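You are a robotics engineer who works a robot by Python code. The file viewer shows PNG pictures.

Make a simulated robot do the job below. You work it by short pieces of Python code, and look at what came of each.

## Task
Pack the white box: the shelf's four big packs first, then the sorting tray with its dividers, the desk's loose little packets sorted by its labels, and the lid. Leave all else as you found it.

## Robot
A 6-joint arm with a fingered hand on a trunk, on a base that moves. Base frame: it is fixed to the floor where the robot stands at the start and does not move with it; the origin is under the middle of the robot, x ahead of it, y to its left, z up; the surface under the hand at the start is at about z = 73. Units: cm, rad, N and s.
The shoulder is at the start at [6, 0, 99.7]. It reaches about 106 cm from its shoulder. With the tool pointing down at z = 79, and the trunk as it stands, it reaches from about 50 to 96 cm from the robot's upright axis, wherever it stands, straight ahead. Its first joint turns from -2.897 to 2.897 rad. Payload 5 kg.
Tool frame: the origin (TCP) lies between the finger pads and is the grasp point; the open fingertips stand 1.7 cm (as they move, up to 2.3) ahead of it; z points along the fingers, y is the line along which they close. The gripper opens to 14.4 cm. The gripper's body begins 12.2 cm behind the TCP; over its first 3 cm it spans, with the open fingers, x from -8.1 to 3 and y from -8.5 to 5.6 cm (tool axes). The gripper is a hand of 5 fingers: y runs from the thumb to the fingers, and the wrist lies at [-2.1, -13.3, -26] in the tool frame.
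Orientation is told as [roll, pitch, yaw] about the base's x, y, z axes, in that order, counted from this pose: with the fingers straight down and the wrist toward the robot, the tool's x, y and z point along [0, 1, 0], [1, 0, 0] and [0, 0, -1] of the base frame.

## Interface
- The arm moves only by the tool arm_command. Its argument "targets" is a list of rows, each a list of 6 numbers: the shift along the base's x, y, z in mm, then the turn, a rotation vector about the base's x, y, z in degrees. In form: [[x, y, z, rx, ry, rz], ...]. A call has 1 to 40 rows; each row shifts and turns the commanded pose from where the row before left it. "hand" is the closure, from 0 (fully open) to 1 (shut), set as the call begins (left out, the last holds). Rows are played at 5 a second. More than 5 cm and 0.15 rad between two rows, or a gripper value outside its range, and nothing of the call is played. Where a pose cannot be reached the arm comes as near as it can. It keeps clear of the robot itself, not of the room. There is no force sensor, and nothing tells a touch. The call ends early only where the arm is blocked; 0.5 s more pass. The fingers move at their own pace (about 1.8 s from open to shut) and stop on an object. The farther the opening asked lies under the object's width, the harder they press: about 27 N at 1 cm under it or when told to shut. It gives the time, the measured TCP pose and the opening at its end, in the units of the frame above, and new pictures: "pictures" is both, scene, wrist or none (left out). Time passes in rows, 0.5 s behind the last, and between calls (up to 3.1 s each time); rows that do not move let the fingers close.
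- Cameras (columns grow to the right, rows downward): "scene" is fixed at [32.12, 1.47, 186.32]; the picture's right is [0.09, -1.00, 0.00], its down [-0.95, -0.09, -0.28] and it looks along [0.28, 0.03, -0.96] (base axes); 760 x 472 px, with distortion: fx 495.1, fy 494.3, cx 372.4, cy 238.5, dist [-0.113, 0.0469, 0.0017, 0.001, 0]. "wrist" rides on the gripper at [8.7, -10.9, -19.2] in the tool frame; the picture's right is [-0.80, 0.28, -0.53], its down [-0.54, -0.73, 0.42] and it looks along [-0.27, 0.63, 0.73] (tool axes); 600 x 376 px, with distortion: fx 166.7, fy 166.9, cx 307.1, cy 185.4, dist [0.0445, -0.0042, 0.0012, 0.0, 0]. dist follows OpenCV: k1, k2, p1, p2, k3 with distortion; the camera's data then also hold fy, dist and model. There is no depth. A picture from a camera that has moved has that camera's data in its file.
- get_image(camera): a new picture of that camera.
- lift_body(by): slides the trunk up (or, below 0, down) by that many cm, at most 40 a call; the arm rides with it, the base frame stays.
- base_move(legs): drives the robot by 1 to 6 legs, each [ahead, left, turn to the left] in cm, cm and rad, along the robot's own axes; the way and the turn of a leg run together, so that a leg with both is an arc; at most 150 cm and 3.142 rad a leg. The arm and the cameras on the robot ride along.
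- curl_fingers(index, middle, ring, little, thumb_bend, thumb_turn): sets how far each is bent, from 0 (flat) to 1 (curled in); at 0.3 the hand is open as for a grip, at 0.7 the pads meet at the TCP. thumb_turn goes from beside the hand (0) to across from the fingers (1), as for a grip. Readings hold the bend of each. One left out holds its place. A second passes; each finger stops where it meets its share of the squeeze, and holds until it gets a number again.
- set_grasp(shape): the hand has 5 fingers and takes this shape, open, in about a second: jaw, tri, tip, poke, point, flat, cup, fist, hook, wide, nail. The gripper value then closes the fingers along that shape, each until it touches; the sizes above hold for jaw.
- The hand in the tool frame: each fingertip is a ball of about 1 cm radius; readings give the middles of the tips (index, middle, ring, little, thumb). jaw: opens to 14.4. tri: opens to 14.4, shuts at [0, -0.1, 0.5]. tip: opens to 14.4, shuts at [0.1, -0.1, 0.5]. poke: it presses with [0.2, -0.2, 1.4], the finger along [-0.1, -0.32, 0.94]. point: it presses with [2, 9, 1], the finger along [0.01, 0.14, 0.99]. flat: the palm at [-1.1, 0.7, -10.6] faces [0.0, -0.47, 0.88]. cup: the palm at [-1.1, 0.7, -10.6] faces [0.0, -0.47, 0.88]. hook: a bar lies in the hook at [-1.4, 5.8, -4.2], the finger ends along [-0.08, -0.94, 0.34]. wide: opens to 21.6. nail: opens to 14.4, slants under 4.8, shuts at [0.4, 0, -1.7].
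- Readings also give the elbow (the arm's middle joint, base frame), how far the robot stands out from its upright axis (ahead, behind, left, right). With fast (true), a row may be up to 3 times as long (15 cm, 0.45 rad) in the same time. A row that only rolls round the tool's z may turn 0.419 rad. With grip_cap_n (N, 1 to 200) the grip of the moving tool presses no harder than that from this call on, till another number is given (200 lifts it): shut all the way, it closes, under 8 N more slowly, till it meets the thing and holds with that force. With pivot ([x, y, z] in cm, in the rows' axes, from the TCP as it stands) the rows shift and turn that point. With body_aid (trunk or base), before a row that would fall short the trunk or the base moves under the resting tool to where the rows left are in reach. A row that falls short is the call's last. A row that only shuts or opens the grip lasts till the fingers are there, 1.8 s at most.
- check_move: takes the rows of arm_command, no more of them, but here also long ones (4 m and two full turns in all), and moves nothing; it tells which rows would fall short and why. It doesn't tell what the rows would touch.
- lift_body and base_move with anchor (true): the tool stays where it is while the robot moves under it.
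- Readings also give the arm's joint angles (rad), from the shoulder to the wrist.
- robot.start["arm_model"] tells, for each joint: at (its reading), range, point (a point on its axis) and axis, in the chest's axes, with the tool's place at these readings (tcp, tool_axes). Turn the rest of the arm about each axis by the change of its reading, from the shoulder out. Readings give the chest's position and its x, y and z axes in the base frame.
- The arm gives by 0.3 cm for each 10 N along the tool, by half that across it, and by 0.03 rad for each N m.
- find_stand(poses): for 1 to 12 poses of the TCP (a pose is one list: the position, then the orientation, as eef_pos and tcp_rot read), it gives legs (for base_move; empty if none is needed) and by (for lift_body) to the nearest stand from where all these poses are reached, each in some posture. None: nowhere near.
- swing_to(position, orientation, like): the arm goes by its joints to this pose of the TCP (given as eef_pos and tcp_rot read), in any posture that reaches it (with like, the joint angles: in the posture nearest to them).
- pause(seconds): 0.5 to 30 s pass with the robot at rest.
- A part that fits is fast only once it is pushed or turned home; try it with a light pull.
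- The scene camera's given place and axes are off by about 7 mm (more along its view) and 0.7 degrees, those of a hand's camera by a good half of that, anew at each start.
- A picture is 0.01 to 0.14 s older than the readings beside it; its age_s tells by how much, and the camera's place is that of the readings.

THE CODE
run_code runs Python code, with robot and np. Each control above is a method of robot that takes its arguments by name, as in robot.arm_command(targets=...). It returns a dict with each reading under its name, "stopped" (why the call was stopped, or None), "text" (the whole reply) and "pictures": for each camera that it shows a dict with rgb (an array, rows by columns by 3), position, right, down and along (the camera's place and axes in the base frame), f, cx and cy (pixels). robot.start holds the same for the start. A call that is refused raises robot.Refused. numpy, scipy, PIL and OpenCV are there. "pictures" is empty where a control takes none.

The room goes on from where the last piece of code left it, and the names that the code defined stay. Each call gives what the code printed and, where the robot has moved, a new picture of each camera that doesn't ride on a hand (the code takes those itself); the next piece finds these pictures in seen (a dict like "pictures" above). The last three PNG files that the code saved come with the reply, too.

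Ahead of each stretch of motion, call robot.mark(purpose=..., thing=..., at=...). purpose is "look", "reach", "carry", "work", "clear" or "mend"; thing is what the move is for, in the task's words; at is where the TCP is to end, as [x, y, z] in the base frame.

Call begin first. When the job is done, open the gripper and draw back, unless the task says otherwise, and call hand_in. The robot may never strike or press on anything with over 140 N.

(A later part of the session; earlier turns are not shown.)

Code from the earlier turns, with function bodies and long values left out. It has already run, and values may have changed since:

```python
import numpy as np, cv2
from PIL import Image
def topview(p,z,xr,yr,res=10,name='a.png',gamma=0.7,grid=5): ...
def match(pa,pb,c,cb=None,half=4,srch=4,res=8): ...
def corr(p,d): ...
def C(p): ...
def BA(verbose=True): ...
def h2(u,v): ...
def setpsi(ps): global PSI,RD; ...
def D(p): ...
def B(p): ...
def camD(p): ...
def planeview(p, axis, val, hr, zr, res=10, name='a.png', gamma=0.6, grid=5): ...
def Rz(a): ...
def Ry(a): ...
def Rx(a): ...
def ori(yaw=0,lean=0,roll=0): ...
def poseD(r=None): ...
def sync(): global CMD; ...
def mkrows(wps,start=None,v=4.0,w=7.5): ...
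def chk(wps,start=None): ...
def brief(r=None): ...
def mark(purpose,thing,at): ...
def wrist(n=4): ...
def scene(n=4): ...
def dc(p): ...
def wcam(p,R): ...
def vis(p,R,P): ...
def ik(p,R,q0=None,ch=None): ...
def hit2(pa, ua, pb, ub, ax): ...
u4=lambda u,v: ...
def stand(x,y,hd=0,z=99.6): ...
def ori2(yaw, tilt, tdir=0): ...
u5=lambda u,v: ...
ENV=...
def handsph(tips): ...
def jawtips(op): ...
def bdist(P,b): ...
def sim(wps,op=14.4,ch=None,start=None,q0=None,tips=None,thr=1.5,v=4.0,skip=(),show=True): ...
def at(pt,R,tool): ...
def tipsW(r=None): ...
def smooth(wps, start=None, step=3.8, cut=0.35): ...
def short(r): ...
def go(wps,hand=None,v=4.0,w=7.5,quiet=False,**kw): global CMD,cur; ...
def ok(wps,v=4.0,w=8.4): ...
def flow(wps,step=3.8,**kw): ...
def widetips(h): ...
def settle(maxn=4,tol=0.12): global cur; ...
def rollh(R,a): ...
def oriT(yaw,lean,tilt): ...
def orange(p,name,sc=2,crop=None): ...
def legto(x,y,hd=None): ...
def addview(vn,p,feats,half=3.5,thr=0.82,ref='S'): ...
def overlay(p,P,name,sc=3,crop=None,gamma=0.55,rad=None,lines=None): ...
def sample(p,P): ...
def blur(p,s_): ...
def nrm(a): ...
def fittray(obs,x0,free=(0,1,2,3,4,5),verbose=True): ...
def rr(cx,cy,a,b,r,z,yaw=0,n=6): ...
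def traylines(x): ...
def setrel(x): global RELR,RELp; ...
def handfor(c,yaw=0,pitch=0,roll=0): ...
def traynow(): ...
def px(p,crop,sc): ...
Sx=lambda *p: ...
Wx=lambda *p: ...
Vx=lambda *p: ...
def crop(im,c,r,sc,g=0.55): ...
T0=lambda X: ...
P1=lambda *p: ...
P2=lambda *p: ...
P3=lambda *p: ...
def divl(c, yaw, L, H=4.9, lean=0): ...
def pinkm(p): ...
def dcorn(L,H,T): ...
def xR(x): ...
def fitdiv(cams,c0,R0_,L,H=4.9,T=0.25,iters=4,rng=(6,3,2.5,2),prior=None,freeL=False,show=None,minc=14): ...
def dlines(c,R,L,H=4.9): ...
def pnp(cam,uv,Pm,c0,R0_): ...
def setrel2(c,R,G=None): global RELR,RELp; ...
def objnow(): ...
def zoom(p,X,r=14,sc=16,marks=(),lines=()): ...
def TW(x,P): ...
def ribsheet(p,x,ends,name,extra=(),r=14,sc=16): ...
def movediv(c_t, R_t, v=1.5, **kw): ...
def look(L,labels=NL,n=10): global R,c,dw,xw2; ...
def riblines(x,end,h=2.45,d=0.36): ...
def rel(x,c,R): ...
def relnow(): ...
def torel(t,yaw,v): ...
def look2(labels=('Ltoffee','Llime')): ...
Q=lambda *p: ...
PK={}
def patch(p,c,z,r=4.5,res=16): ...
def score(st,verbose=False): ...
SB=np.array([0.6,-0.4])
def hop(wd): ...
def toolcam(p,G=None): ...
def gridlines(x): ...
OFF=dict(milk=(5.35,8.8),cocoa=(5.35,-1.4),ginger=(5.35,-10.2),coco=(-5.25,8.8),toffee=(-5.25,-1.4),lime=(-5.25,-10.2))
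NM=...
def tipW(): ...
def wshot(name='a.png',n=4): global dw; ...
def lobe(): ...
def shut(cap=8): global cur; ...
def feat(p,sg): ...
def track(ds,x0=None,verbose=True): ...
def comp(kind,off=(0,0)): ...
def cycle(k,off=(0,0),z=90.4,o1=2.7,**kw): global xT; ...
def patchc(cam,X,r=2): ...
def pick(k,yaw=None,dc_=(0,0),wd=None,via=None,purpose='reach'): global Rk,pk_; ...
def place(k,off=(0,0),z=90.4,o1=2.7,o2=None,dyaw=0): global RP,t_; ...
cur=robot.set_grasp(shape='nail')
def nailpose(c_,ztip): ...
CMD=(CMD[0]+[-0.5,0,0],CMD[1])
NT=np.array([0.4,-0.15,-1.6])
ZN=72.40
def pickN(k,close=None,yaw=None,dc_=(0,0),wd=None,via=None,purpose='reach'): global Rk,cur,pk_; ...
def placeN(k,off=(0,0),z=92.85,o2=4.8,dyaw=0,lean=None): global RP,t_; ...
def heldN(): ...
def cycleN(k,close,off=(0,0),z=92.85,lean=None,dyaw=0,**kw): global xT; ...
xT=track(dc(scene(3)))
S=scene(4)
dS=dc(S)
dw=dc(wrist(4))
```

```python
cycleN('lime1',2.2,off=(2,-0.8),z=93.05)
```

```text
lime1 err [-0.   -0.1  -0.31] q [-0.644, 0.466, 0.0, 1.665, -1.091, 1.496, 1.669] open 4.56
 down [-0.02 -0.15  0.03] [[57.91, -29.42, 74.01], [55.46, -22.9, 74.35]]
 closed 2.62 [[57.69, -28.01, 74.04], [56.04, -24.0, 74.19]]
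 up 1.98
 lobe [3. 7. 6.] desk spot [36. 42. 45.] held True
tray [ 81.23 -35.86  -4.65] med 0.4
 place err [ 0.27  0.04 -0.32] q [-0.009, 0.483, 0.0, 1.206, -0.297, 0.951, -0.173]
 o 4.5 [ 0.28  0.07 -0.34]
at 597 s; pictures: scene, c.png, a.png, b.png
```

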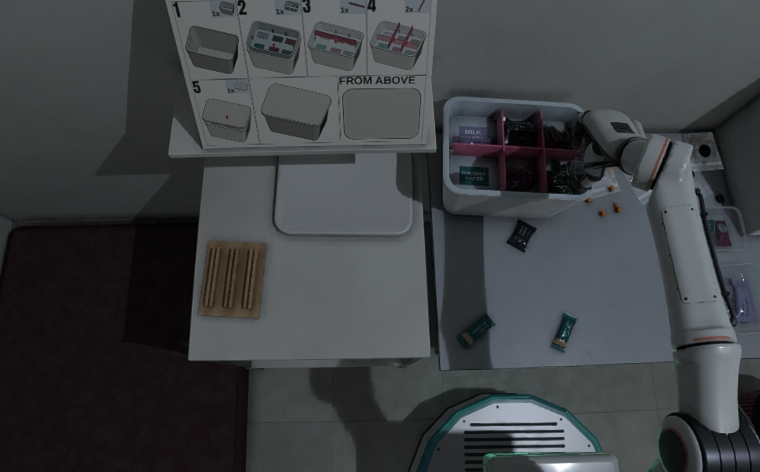

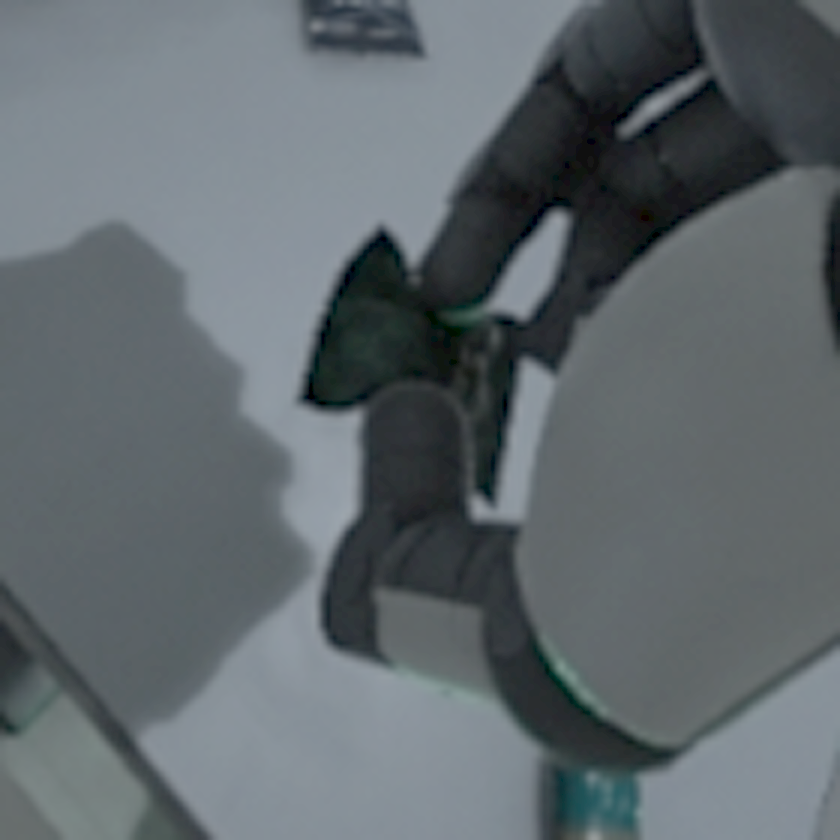

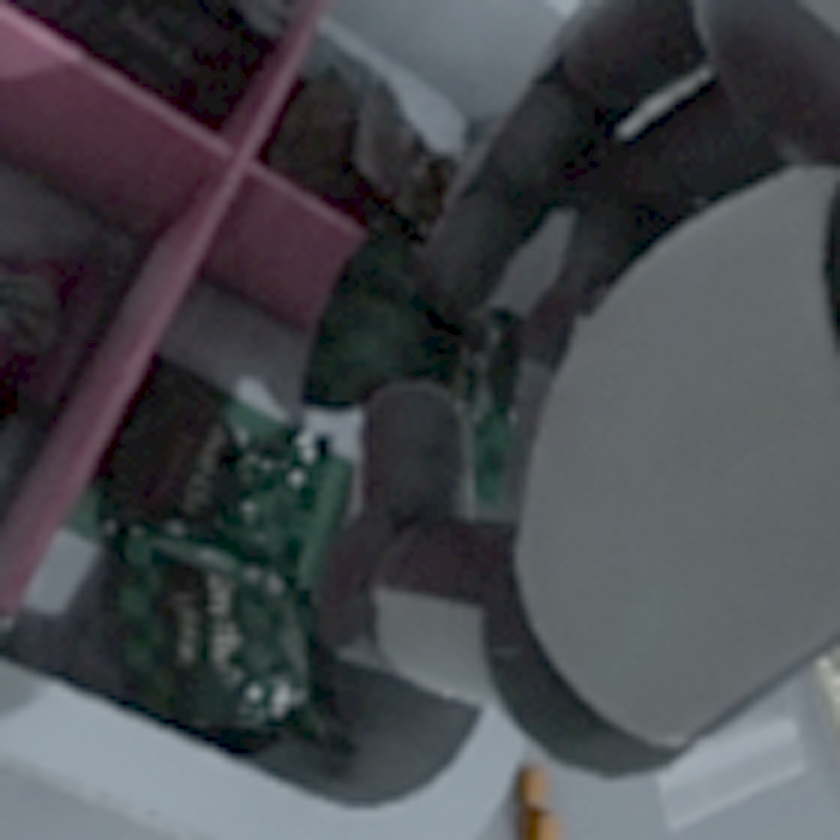

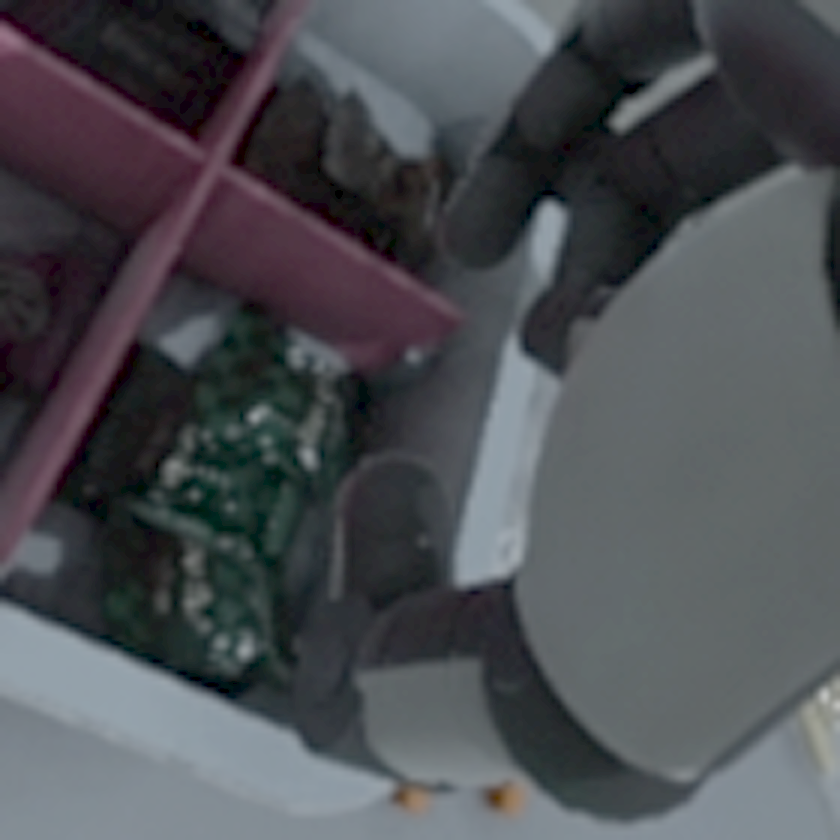

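```python
dS=dc(scene(4))
overlay(dS,[np.r_[p_,73.6] for k in ('coco1','coco2','cocoa1') for p_ in PK[k]['P']],'d.png',5,(440,200,600,370))
cycleN('coco2',1.5,off=(1.9,0),z=93.05)
```

```text
coco2 err [ 0.14  0.03 -0.08] q [0.339, 0.026, 0.0, 2.257, 0.508, 1.119, -2.265] open 3.78
 down [ 0.12  0.04 -0.09] [[44.82, -45.68, 74.01], [42.05, -50.96, 74.06]]
 closed 2.01 [[44.26, -46.37, 73.93], [42.51, -49.72, 74.12]]
 up 1.17
 lobe [3. 8. 8.] desk spot [33. 39. 43.] held True
tray [ 81.23 -35.87  -4.63] med 0.42
 place err [ 0.05  0.04 -0.08] q [-0.318, 0.62, 0.0, 0.99, -0.564, 1.1, 0.164]
 o 4.51 [ 0.06  0.05 -0.12]
at 612 s; pictures: scene, c.png, a.png, b.png
```

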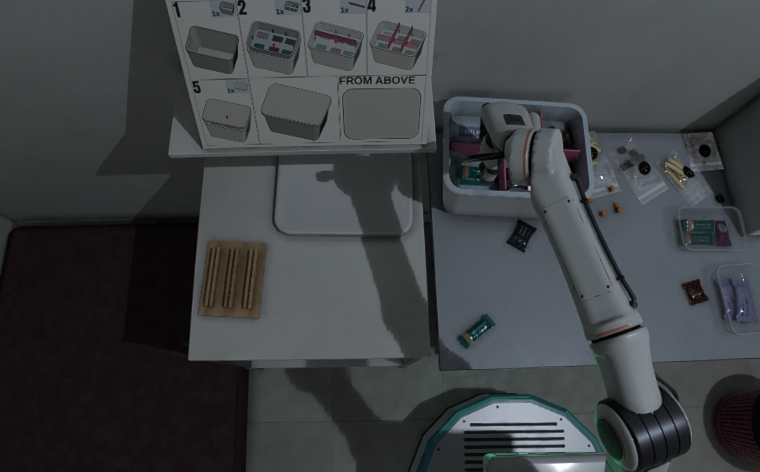

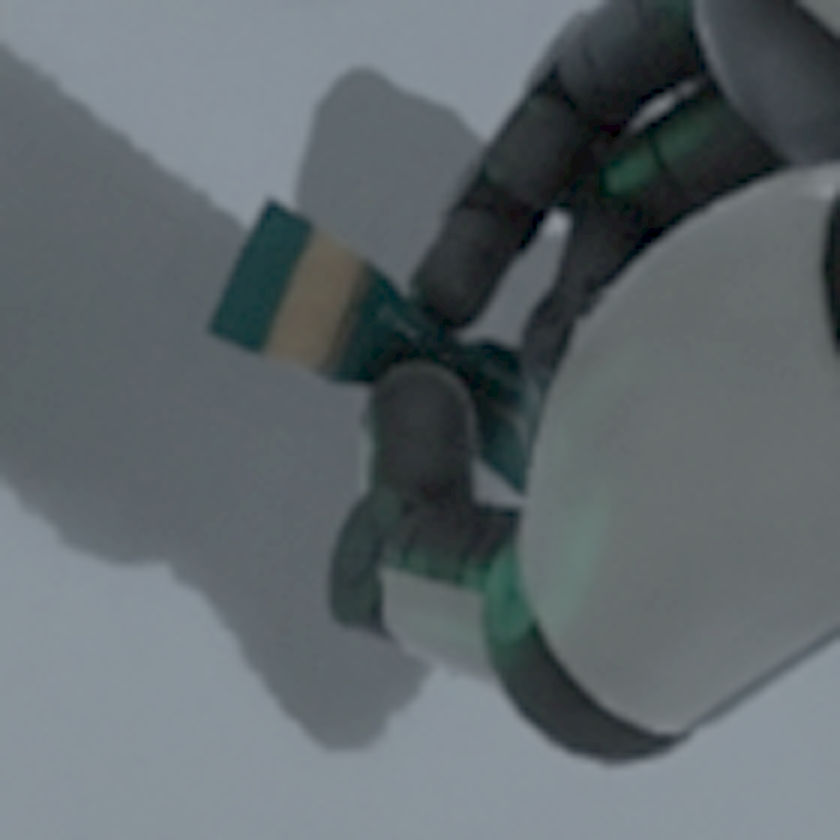

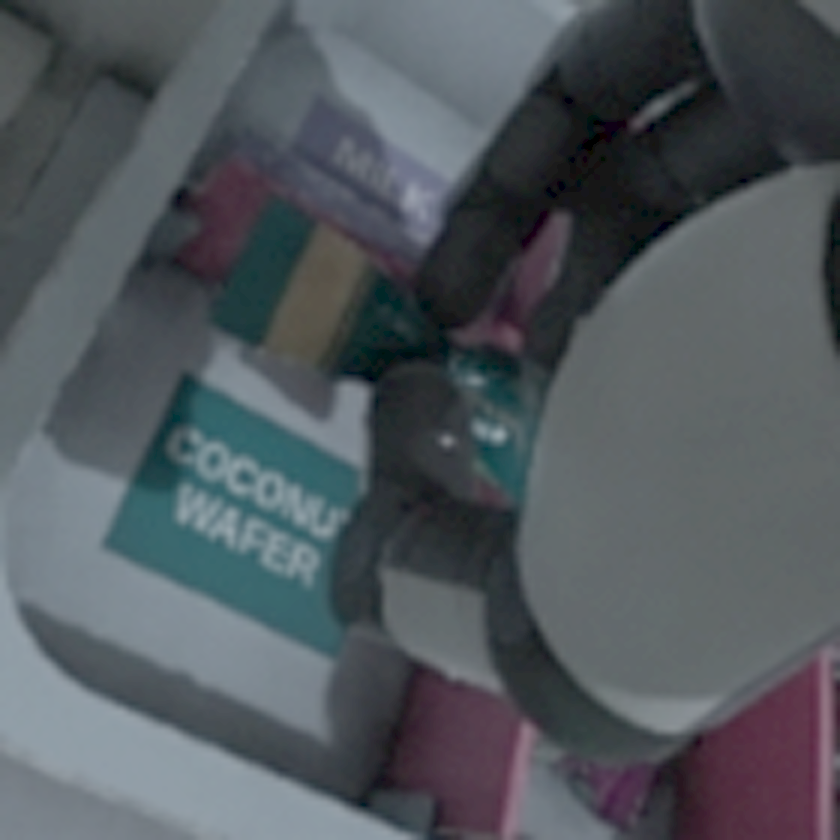

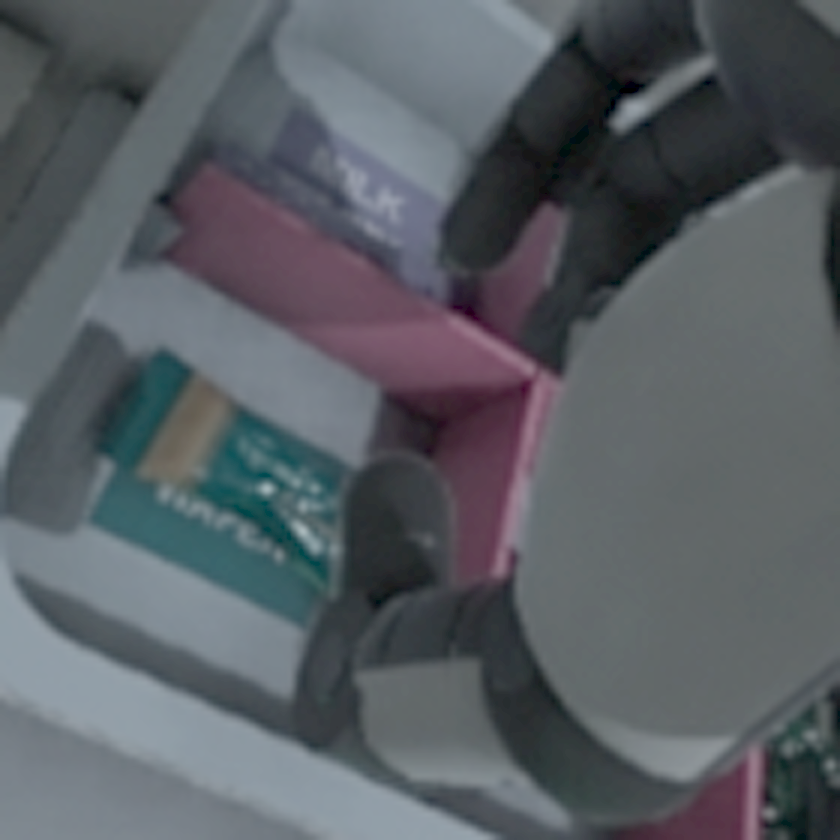

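```python
cycleN('coco1',1.5,off=(-1.1,0),z=93.05)
```

```text
coco1 err [-0.01  0.07 -0.35] q [-0.326, -0.117, 0.0, 2.414, 0.641, 0.354, -1.065] open 3.95
 down [-0.   -0.05  0.11] [[46.78, -26.01, 74.2], [41.92, -29.65, 74.32]]
 closed 2.28 [[46.01, -26.45, 74.03], [42.88, -28.88, 74.17]]
 up 1.09
 lobe [ 2. 10. 10.] desk spot [32. 39. 41.] held True
tray [ 81.22 -35.86  -4.65] med 0.4
 place err [ 0.07 -0.02 -0.13] q [-0.335, 0.524, 0.0, 1.141, -0.569, 1.04, 0.222]
 o 4.55 [ 0.11 -0.04 -0.09]
at 625 s; pictures: scene, c.png, a.png, b.png
```

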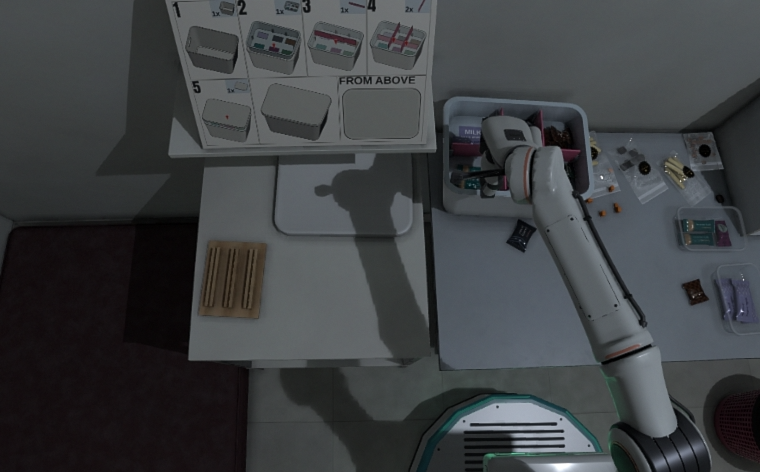

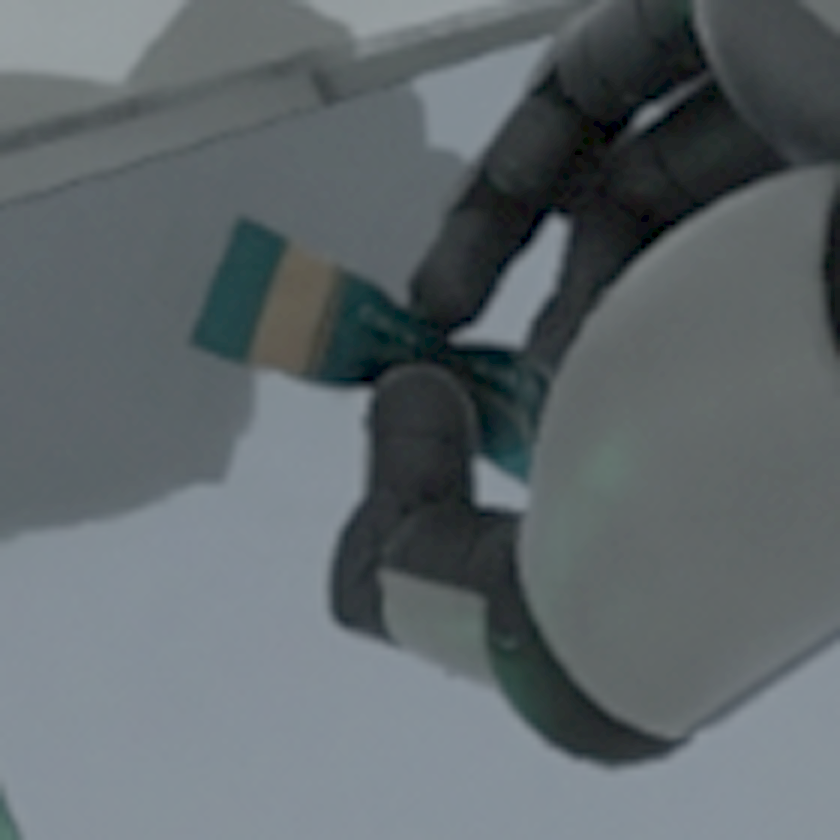

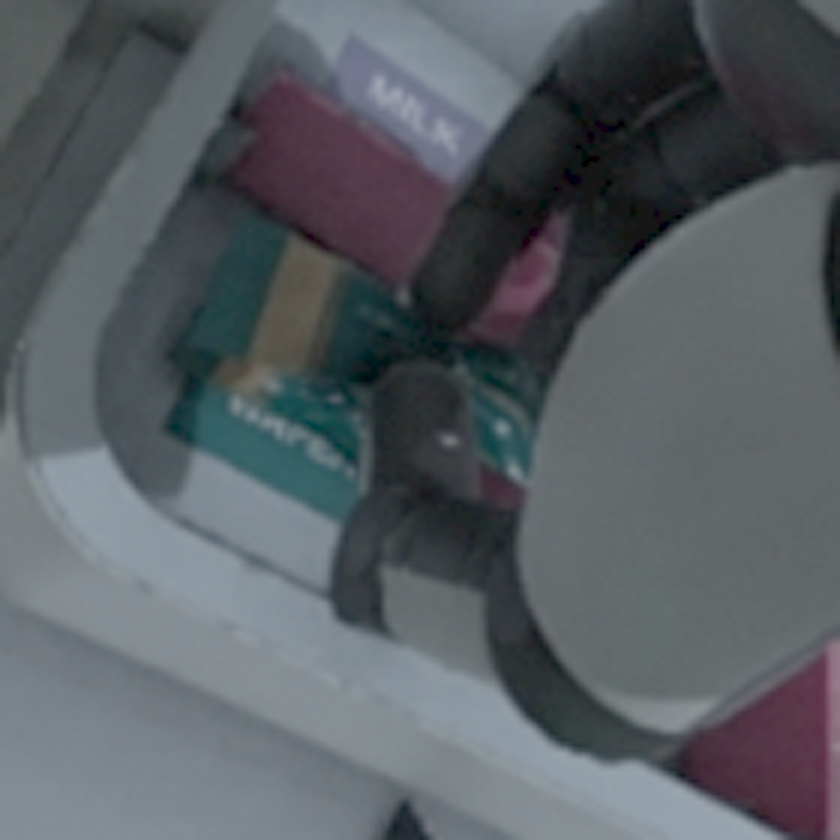

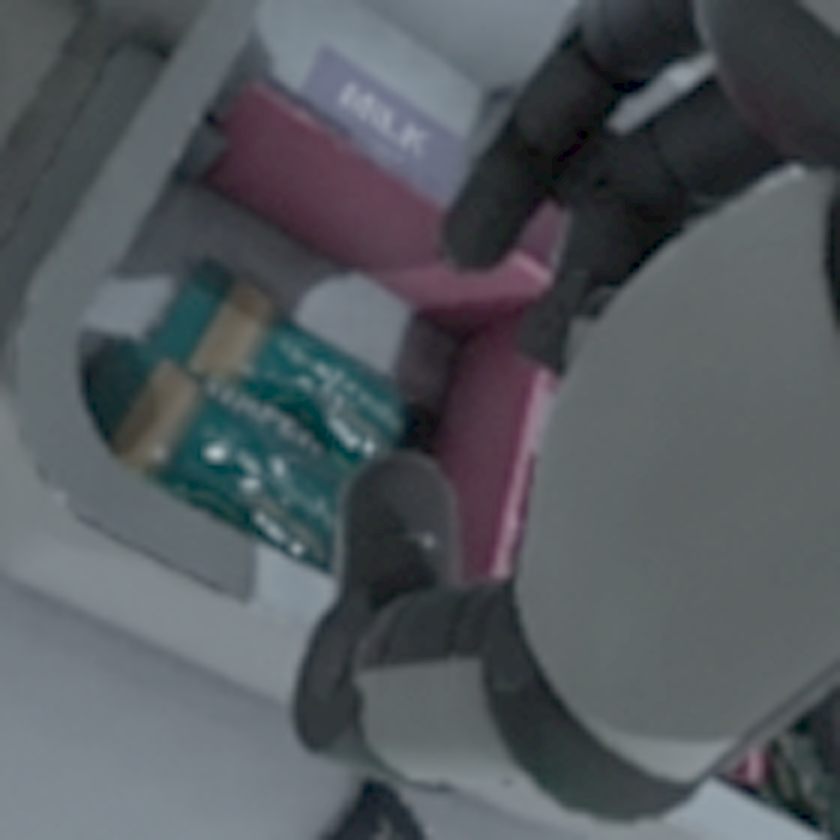

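```python
dS=dc(scene(8))
a=topview(dS,73.7,(38,66),(-96,-72),res=30,name=None,gamma=0.55,grid=2)
b=topview(dS,77.8,(38,66),(-96,-72),res=30,name=None,gamma=0.55,grid=2)
Image.fromarray(np.hstack([a,b])).save('a.png')
topview(dS,73.7,(56,76),(-52,-28),res=36,name='b.png',gamma=0.55,grid=2)
c=np.r_[PK['ginger3']['c']+SB,ZN]
q=np.array(cur['joint angles'])
p0,R0_=CMD
for yw in (-30,-60,-90,-120,-150,-165):
    f=(yw+4.6)/(-165+4.6)
    pp=c+[0,0,20*(1-f)]
    q,e,pts=ik(pp,ori(yw,0),q);print(yw,q.round(2),round(e,2))
```

```text
-30 [ 0.68  0.08  0.    1.79 -0.    0.74 -0.49] 0.0
-60 [ 0.53  0.1   0.    1.86 -0.68  0.75  0.6 ] 0.0
-90 [ 0.42  0.25  0.    1.77 -1.03  1.11  1.21] 0.0
-120 [ 0.38  0.46  0.    1.56 -1.12  1.52  1.5 ] 0.0
-150 [ 0.4   0.69  0.    1.3  -1.12  1.9   1.69] 0.0
-165 [ 0.43  0.81  0.    1.16 -1.11  2.08  1.78] 0.0
at 625 s; pictures: a.png, b.png
```

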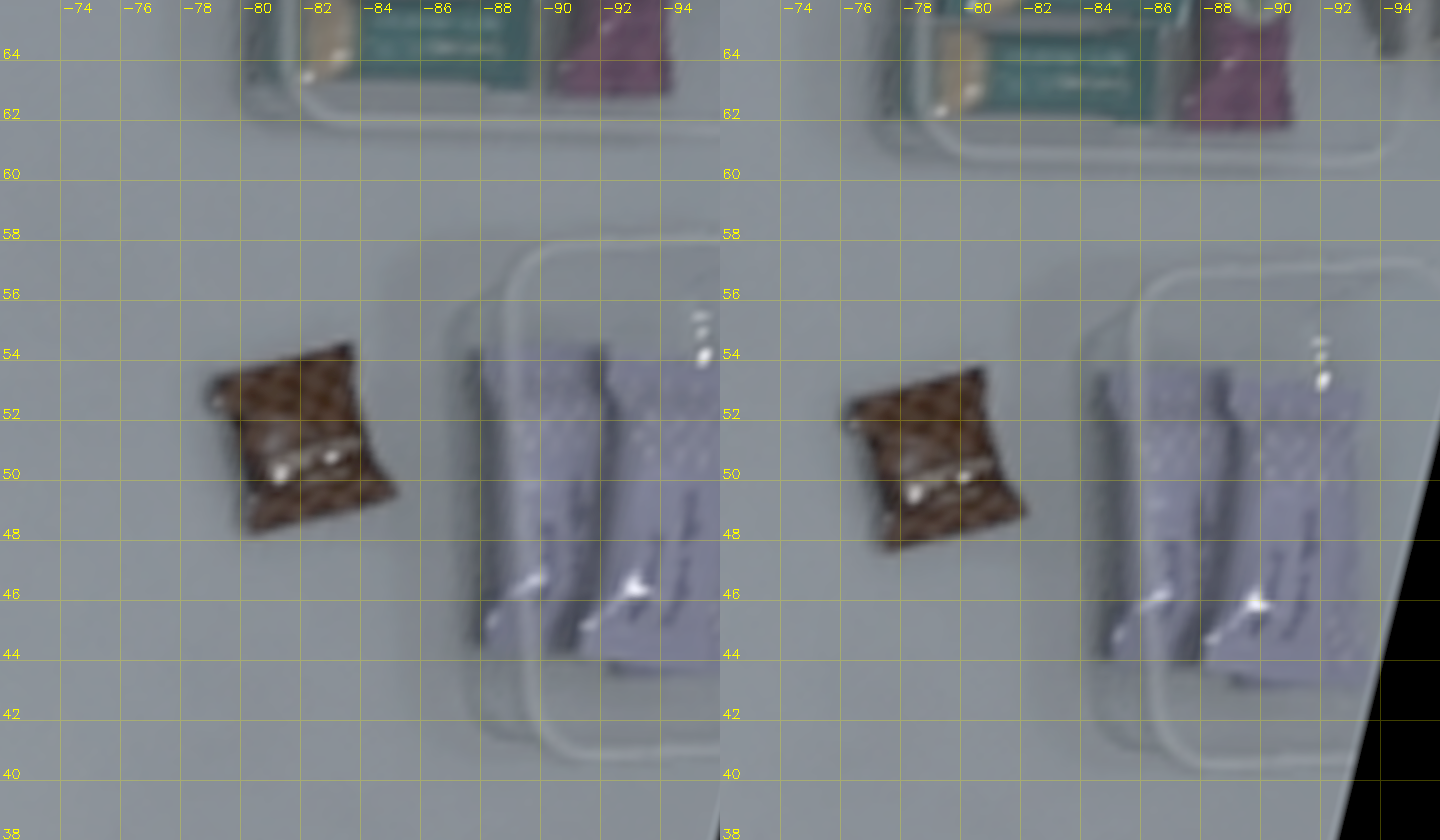

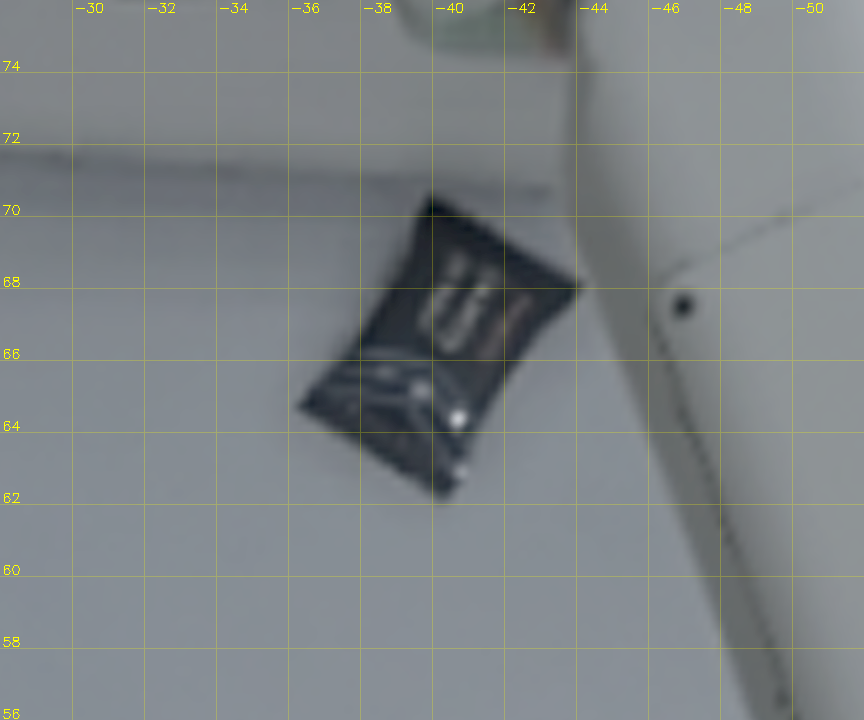

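```python
print({k:cur[k] for k in cur if 'tip' in k})
k='ginger3';Rk=ori(-165,0)
pk_=at(np.r_[PK[k]['c']+SB,0],Rk,[0.2,-0.05,0])[0];pk_[2]=ZN
mark('reach','loose packet: ginger chew',pk_)
wps=[(np.array([64,-54,93.6]),ori(-75,0)),(np.array([55,-76,88]),ori(-140,0)),(pk_+[0,0,7.5],Rk),(pk_+[0,0,2.0],Rk)]
sw=smooth(wps,None,3.9)
sim(wps,tips=[[0.4,3.9,-1.5],[-2,4,-3.5],[-4,4,-3.5],[-6,4,-4],[0.2,-3.9,-1.5]],skip=tuple(ENV))
print(len(sw),ok(sw+[(pk_,Rk)]))
go(sw,w=8.4,hand=hop(5.6),grip_cap_n=8)
print(tipW(),{k:cur[k] for k in cur if 'tip' in k})
wshot('a.png',4)
p,R=poseD(cur)
pts=[np.r_[q_+SB,73.7] for q_ in PK['ginger3']['P']]+[np.r_[t[:2],73.3] for t in np.array(tipW())]
overlay(dw,pts,'b.png',6,(240,160,380,300),gamma=0.5)
```

```text
{'fingertips': [[0.16, 3.39, -1.6], [-1.2, -0.64, -6.68], [-3.5, -0.98, -7.91], [-5.18, -1.04, -8.82], [0.22, -3.47, -1.7]]}
0 [ 64.  -54.   93.6] err 0.0 dq 0.14 min|q6| 1.10 [-0.13  0.29  0.    1.42 -1.14  1.62  1.04] {}
1 [ 55. -76.  88.] err 0.0 dq 0.07 min|q6| 1.69 [ 0.27  0.55  0.    1.18 -1.32  2.2   1.36] {}
2 [ 51.91 -82.36  79.9 ] err 0.0 dq 0.06 min|q6| 2.22 [ 0.43  0.74  0.    1.08 -1.25  2.29  1.59] {}
3 [ 51.91 -82.36  74.4 ] err 0.0 dq 0.09 min|q6| 2.12 [ 0.43  0.78  0.    1.15 -1.14  2.12  1.74] {}
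24 True
t 631.3 tcp [ 52.05 -82.29  74.22] err [ 0.14  0.07 -0.18] rot err [-0.31 -0.38  0.19] open 5.56 q [0.422, 0.77, 0.0, 1.169, -1.129, 2.1, 1.763] trunk [-29.9, 29.1]  
[[48.45, -83.39, 75.05], [55.85, -81.27, 75.36]] {'fingertips': [[0.12, 3.76, -0.85], [-1.2, -0.64, -6.68], [-3.5, -0.98, -7.91], [-5.18, -1.04, -8.82], [0.02, -3.94, -1.12]]}
at 631 s; pictures: scene, a.png, b.png
```

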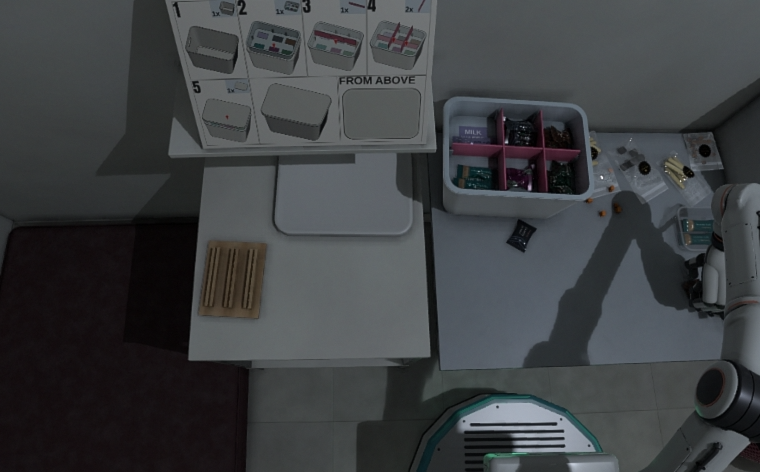

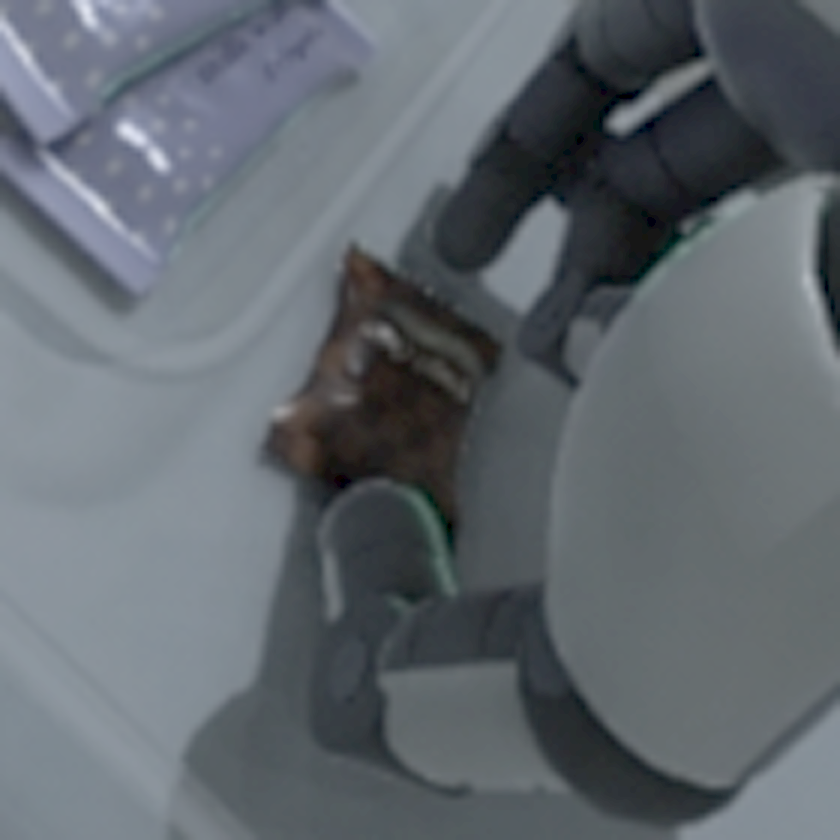

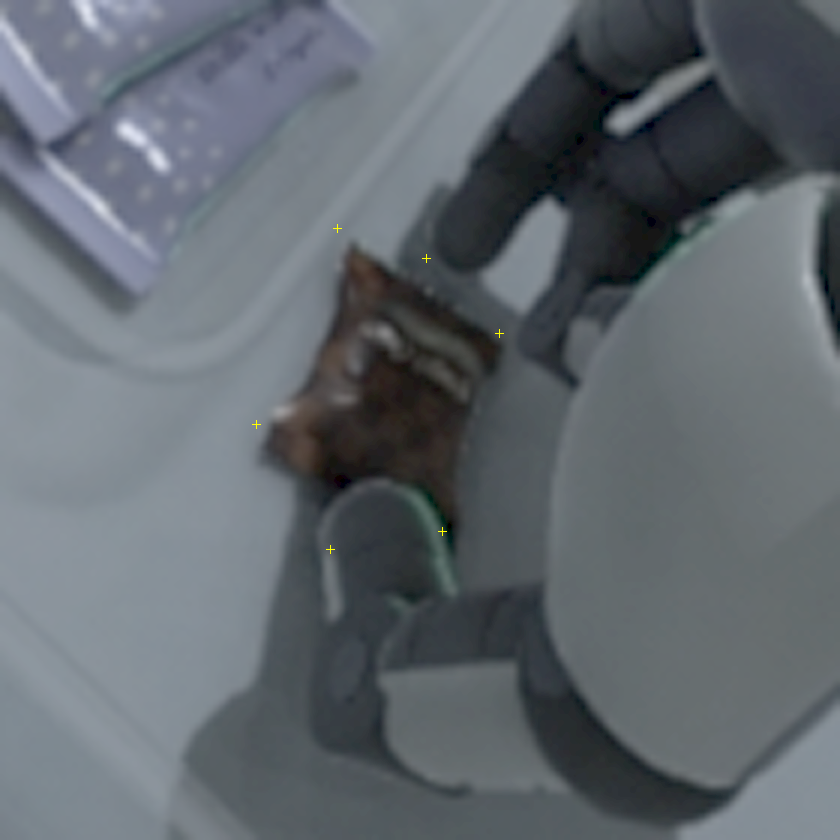

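```python
e=poseD(cur)[0]-CMD[0];b_=pk_-[e[0]*.7,e[1]*.7,0]
go([(b_+[0,0,0.55],Rk,0.7)],quiet=True);print(' down',poseD(cur)[0]-pk_,tipW())
go([(b_+[0,0,0.0],Rk,0.7),(None,None),(None,None),(None,None)],hand=hop(2.8),grip_cap_n=5,quiet=True);print(' closed',cur['opening'],tipW());wshot('b.png',3)
mark('carry','loose packet: ginger chew',np.r_[comp('ginger'),91])
go([(CMD[0]+[0,0,2.4],Rk,0.8),(CMD[0]+[0,0,8],Rk,2.0)],quiet=True);print(' up',cur['opening'])
wshot('c.png',3);heldN()
```

```text
down [0.03 0.06 0.83] [[48.34, -83.39, 74.07], [55.75, -81.29, 74.36]]
 closed 2.65 [[50.21, -83.06, 73.91], [54.61, -81.74, 74.04]]
 up 1.31
 lobe [74. 84. 93.] desk spot [78. 88. 98.] held False
at 635 s; pictures: scene, b.png, c.png
```

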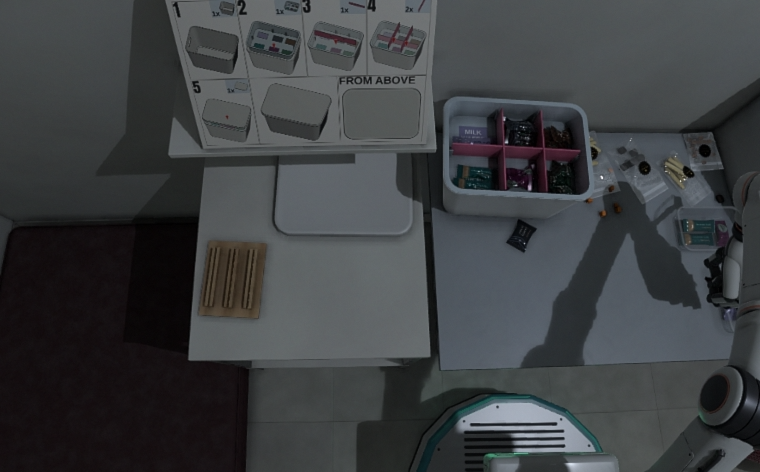

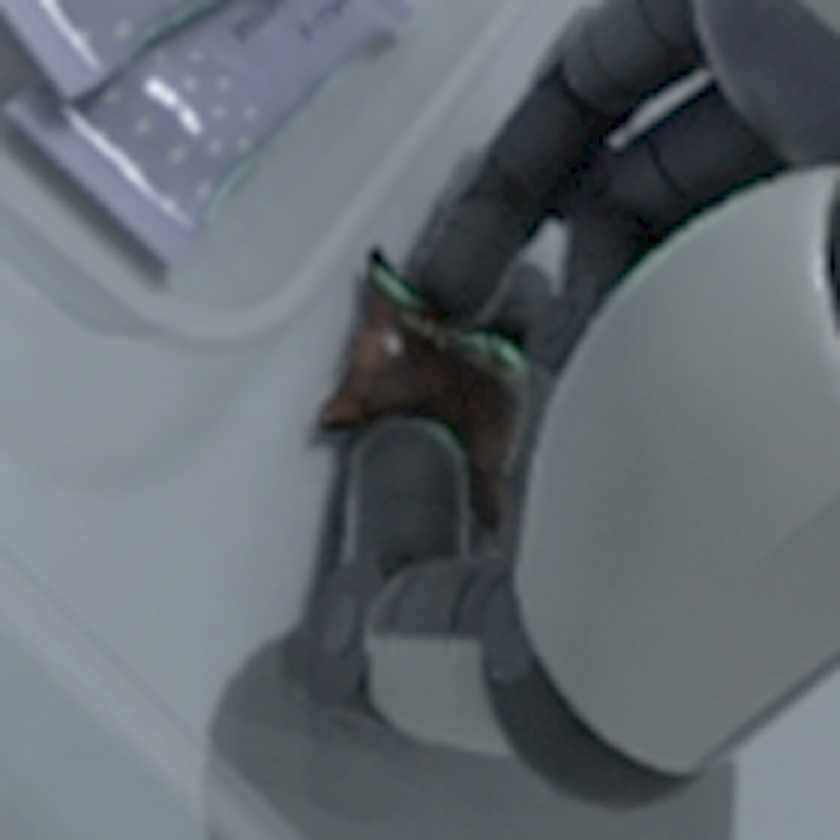

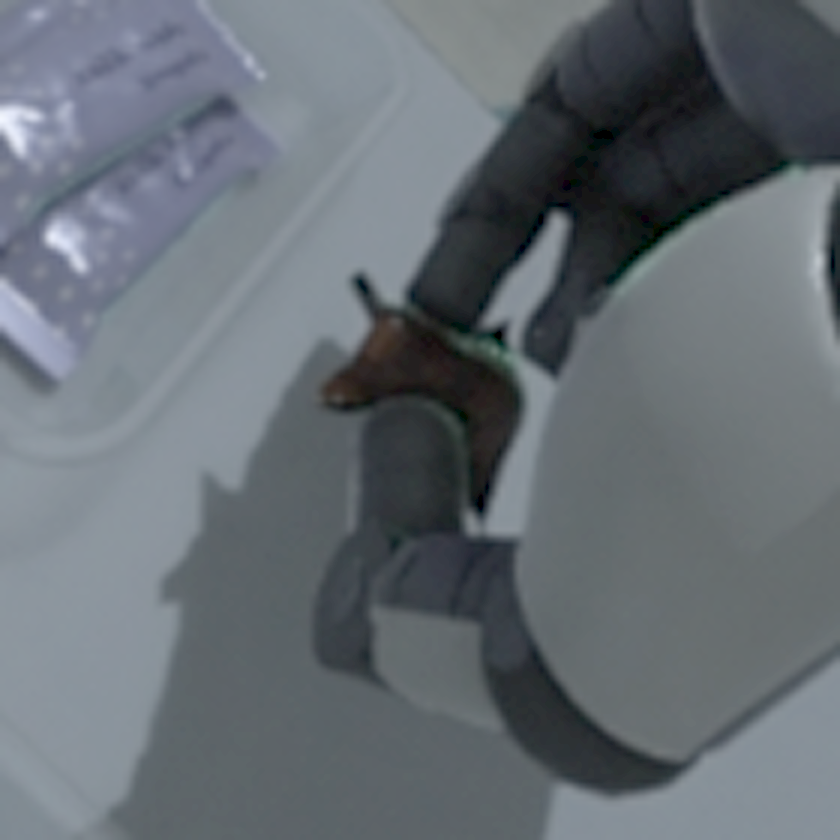

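```python
dS=dc(scene(6));x=track(dS)
topview(dS,87.5,(66,96),(-56,-16),res=24,name='c.png',gamma=0.45)
RP=ori(xT[5],9);t_=at(np.r_[comp('ginger',(0.9,0)),93.1],RP,NT)[0]
print(t_,(t_+RP@[0,8.6,-6.5]))
mark('carry','loose packet: ginger chew',t_)
wps=[(np.array([55,-76,90]),ori(-125,1)),(np.array([68,-60,94.2]),ori(-55,5)),(np.r_[t_[:2]+[-1.5,0],93.9],RP),(t_+[0,0,0.7],RP)]
sw=smooth(wps,None,3.4)+[(t_,RP,1.0)]
sim(wps,tips=[[0.4,2,-1.5],[-2,4,-3.5],[-4,4,-3.5],[-6,4,-4],[0.2,-2,-1.5]],skip=tuple(ENV))
assert ok(sw) and (t_+RP@[0,8.6,-6.5])[0]<96.0
go(sw,w=8.4);wshot('a.png',3)
```

```text
tray [ 81.22 -35.86  -4.62] med 0.4
[ 87.64 -47.37  91.54] [ 95.09 -47.98  99.31]
0 [ 55. -76.  90.] err 0.0 dq 0.05 min|q6| 2.00 [ 0.25  0.44  0.    1.31 -1.28  2.    1.28] {}
1 [ 68.  -60.   94.2] err 0.0 dq 0.08 min|q6| 1.21 [-0.01  0.25  0.    1.49 -1.01  1.21  0.86] {}
2 [ 86.14 -47.37  93.9 ] err 0.0 dq 0.20 min|q6| 0.83 [-0.02  0.63  0.    0.98 -0.3   0.85 -0.12] {}
3 [ 87.64 -47.37  92.24] err 0.0 dq 0.06 min|q6| 0.84 [-0.02  0.68  0.    0.93 -0.3   0.84 -0.12] {}
t 644.9 tcp [ 87.73 -47.26  91.46] err [ 0.09  0.11 -0.08] rot err [ 0.12  0.11 -0.05] open 0.74 q [-0.017, 0.686, 0.0, 0.942, -0.29, 0.829, -0.11] trunk [-29.9, 29.1]
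at 645 s; pictures: scene, c.png, a.png
```

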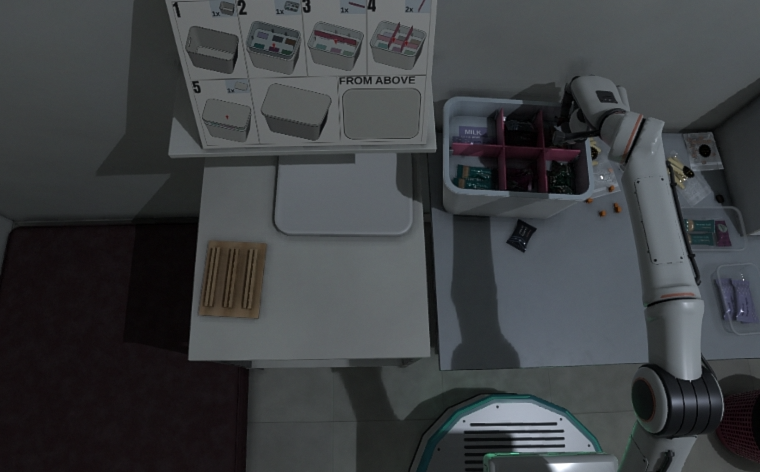

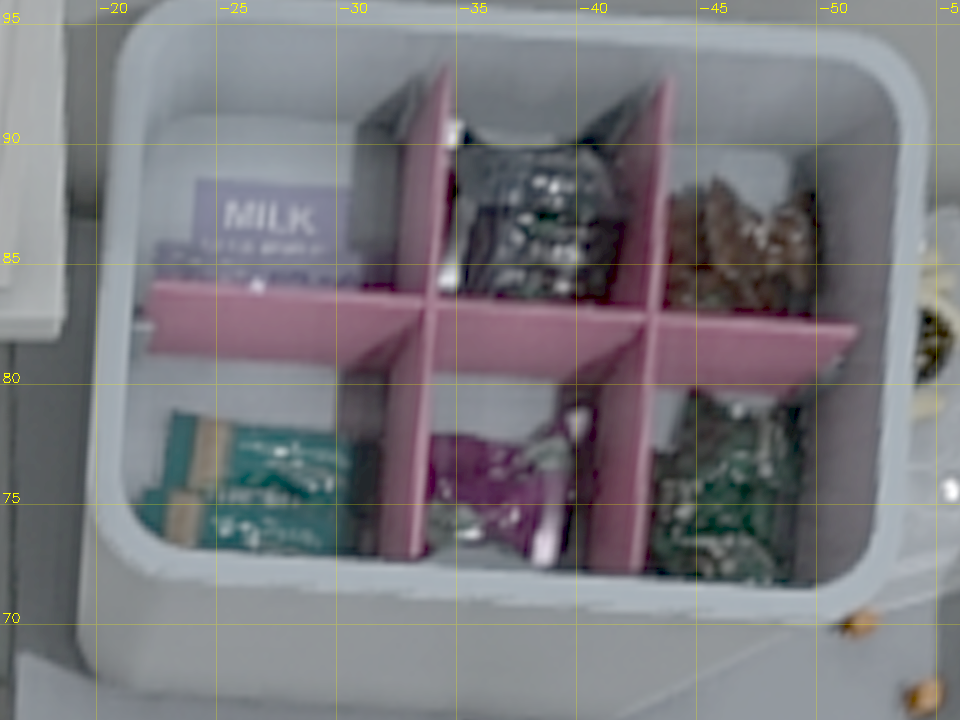

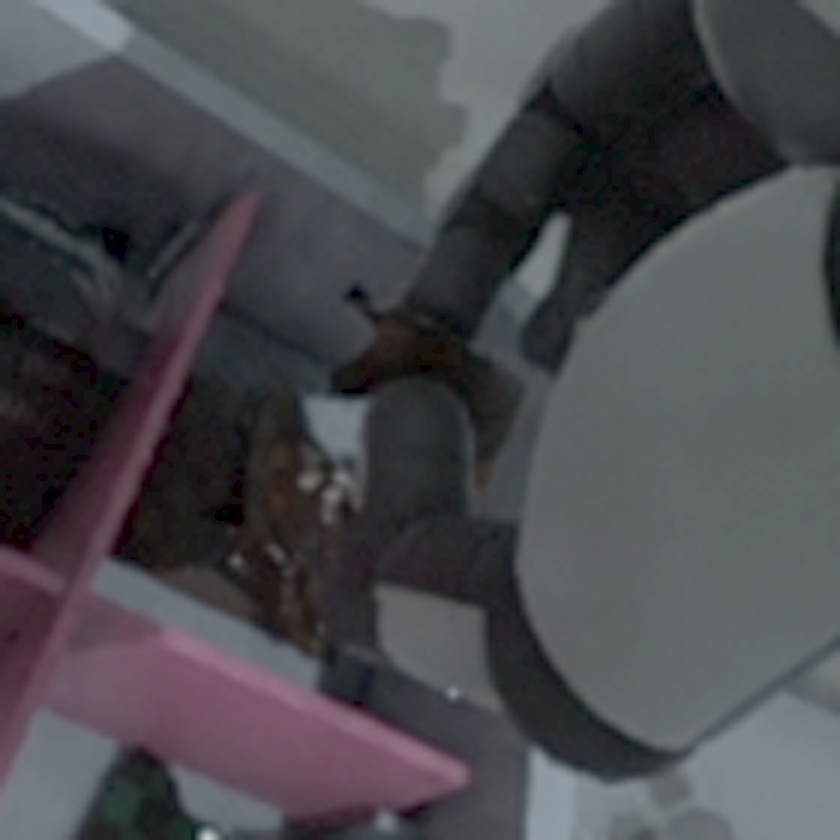

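```python
mark('clear','loose packet: ginger chew',t_+[-1,0,2.3])
go([(None,None)]*2,hand=hop(4.8),quiet=True);print(' o',cur['opening'],poseD(cur)[0]-t_)
go([(t_+[-1,0,2.3],RP,1.5)],quiet=True)
wshot('b.png',5)
overlay(dw,[],'a.png',5,(170,130,370,300),gamma=0.4)
```

```text
o 4.42 [ 0.1   0.11 -0.08]
at 647 s; pictures: scene, b.png, a.png
```

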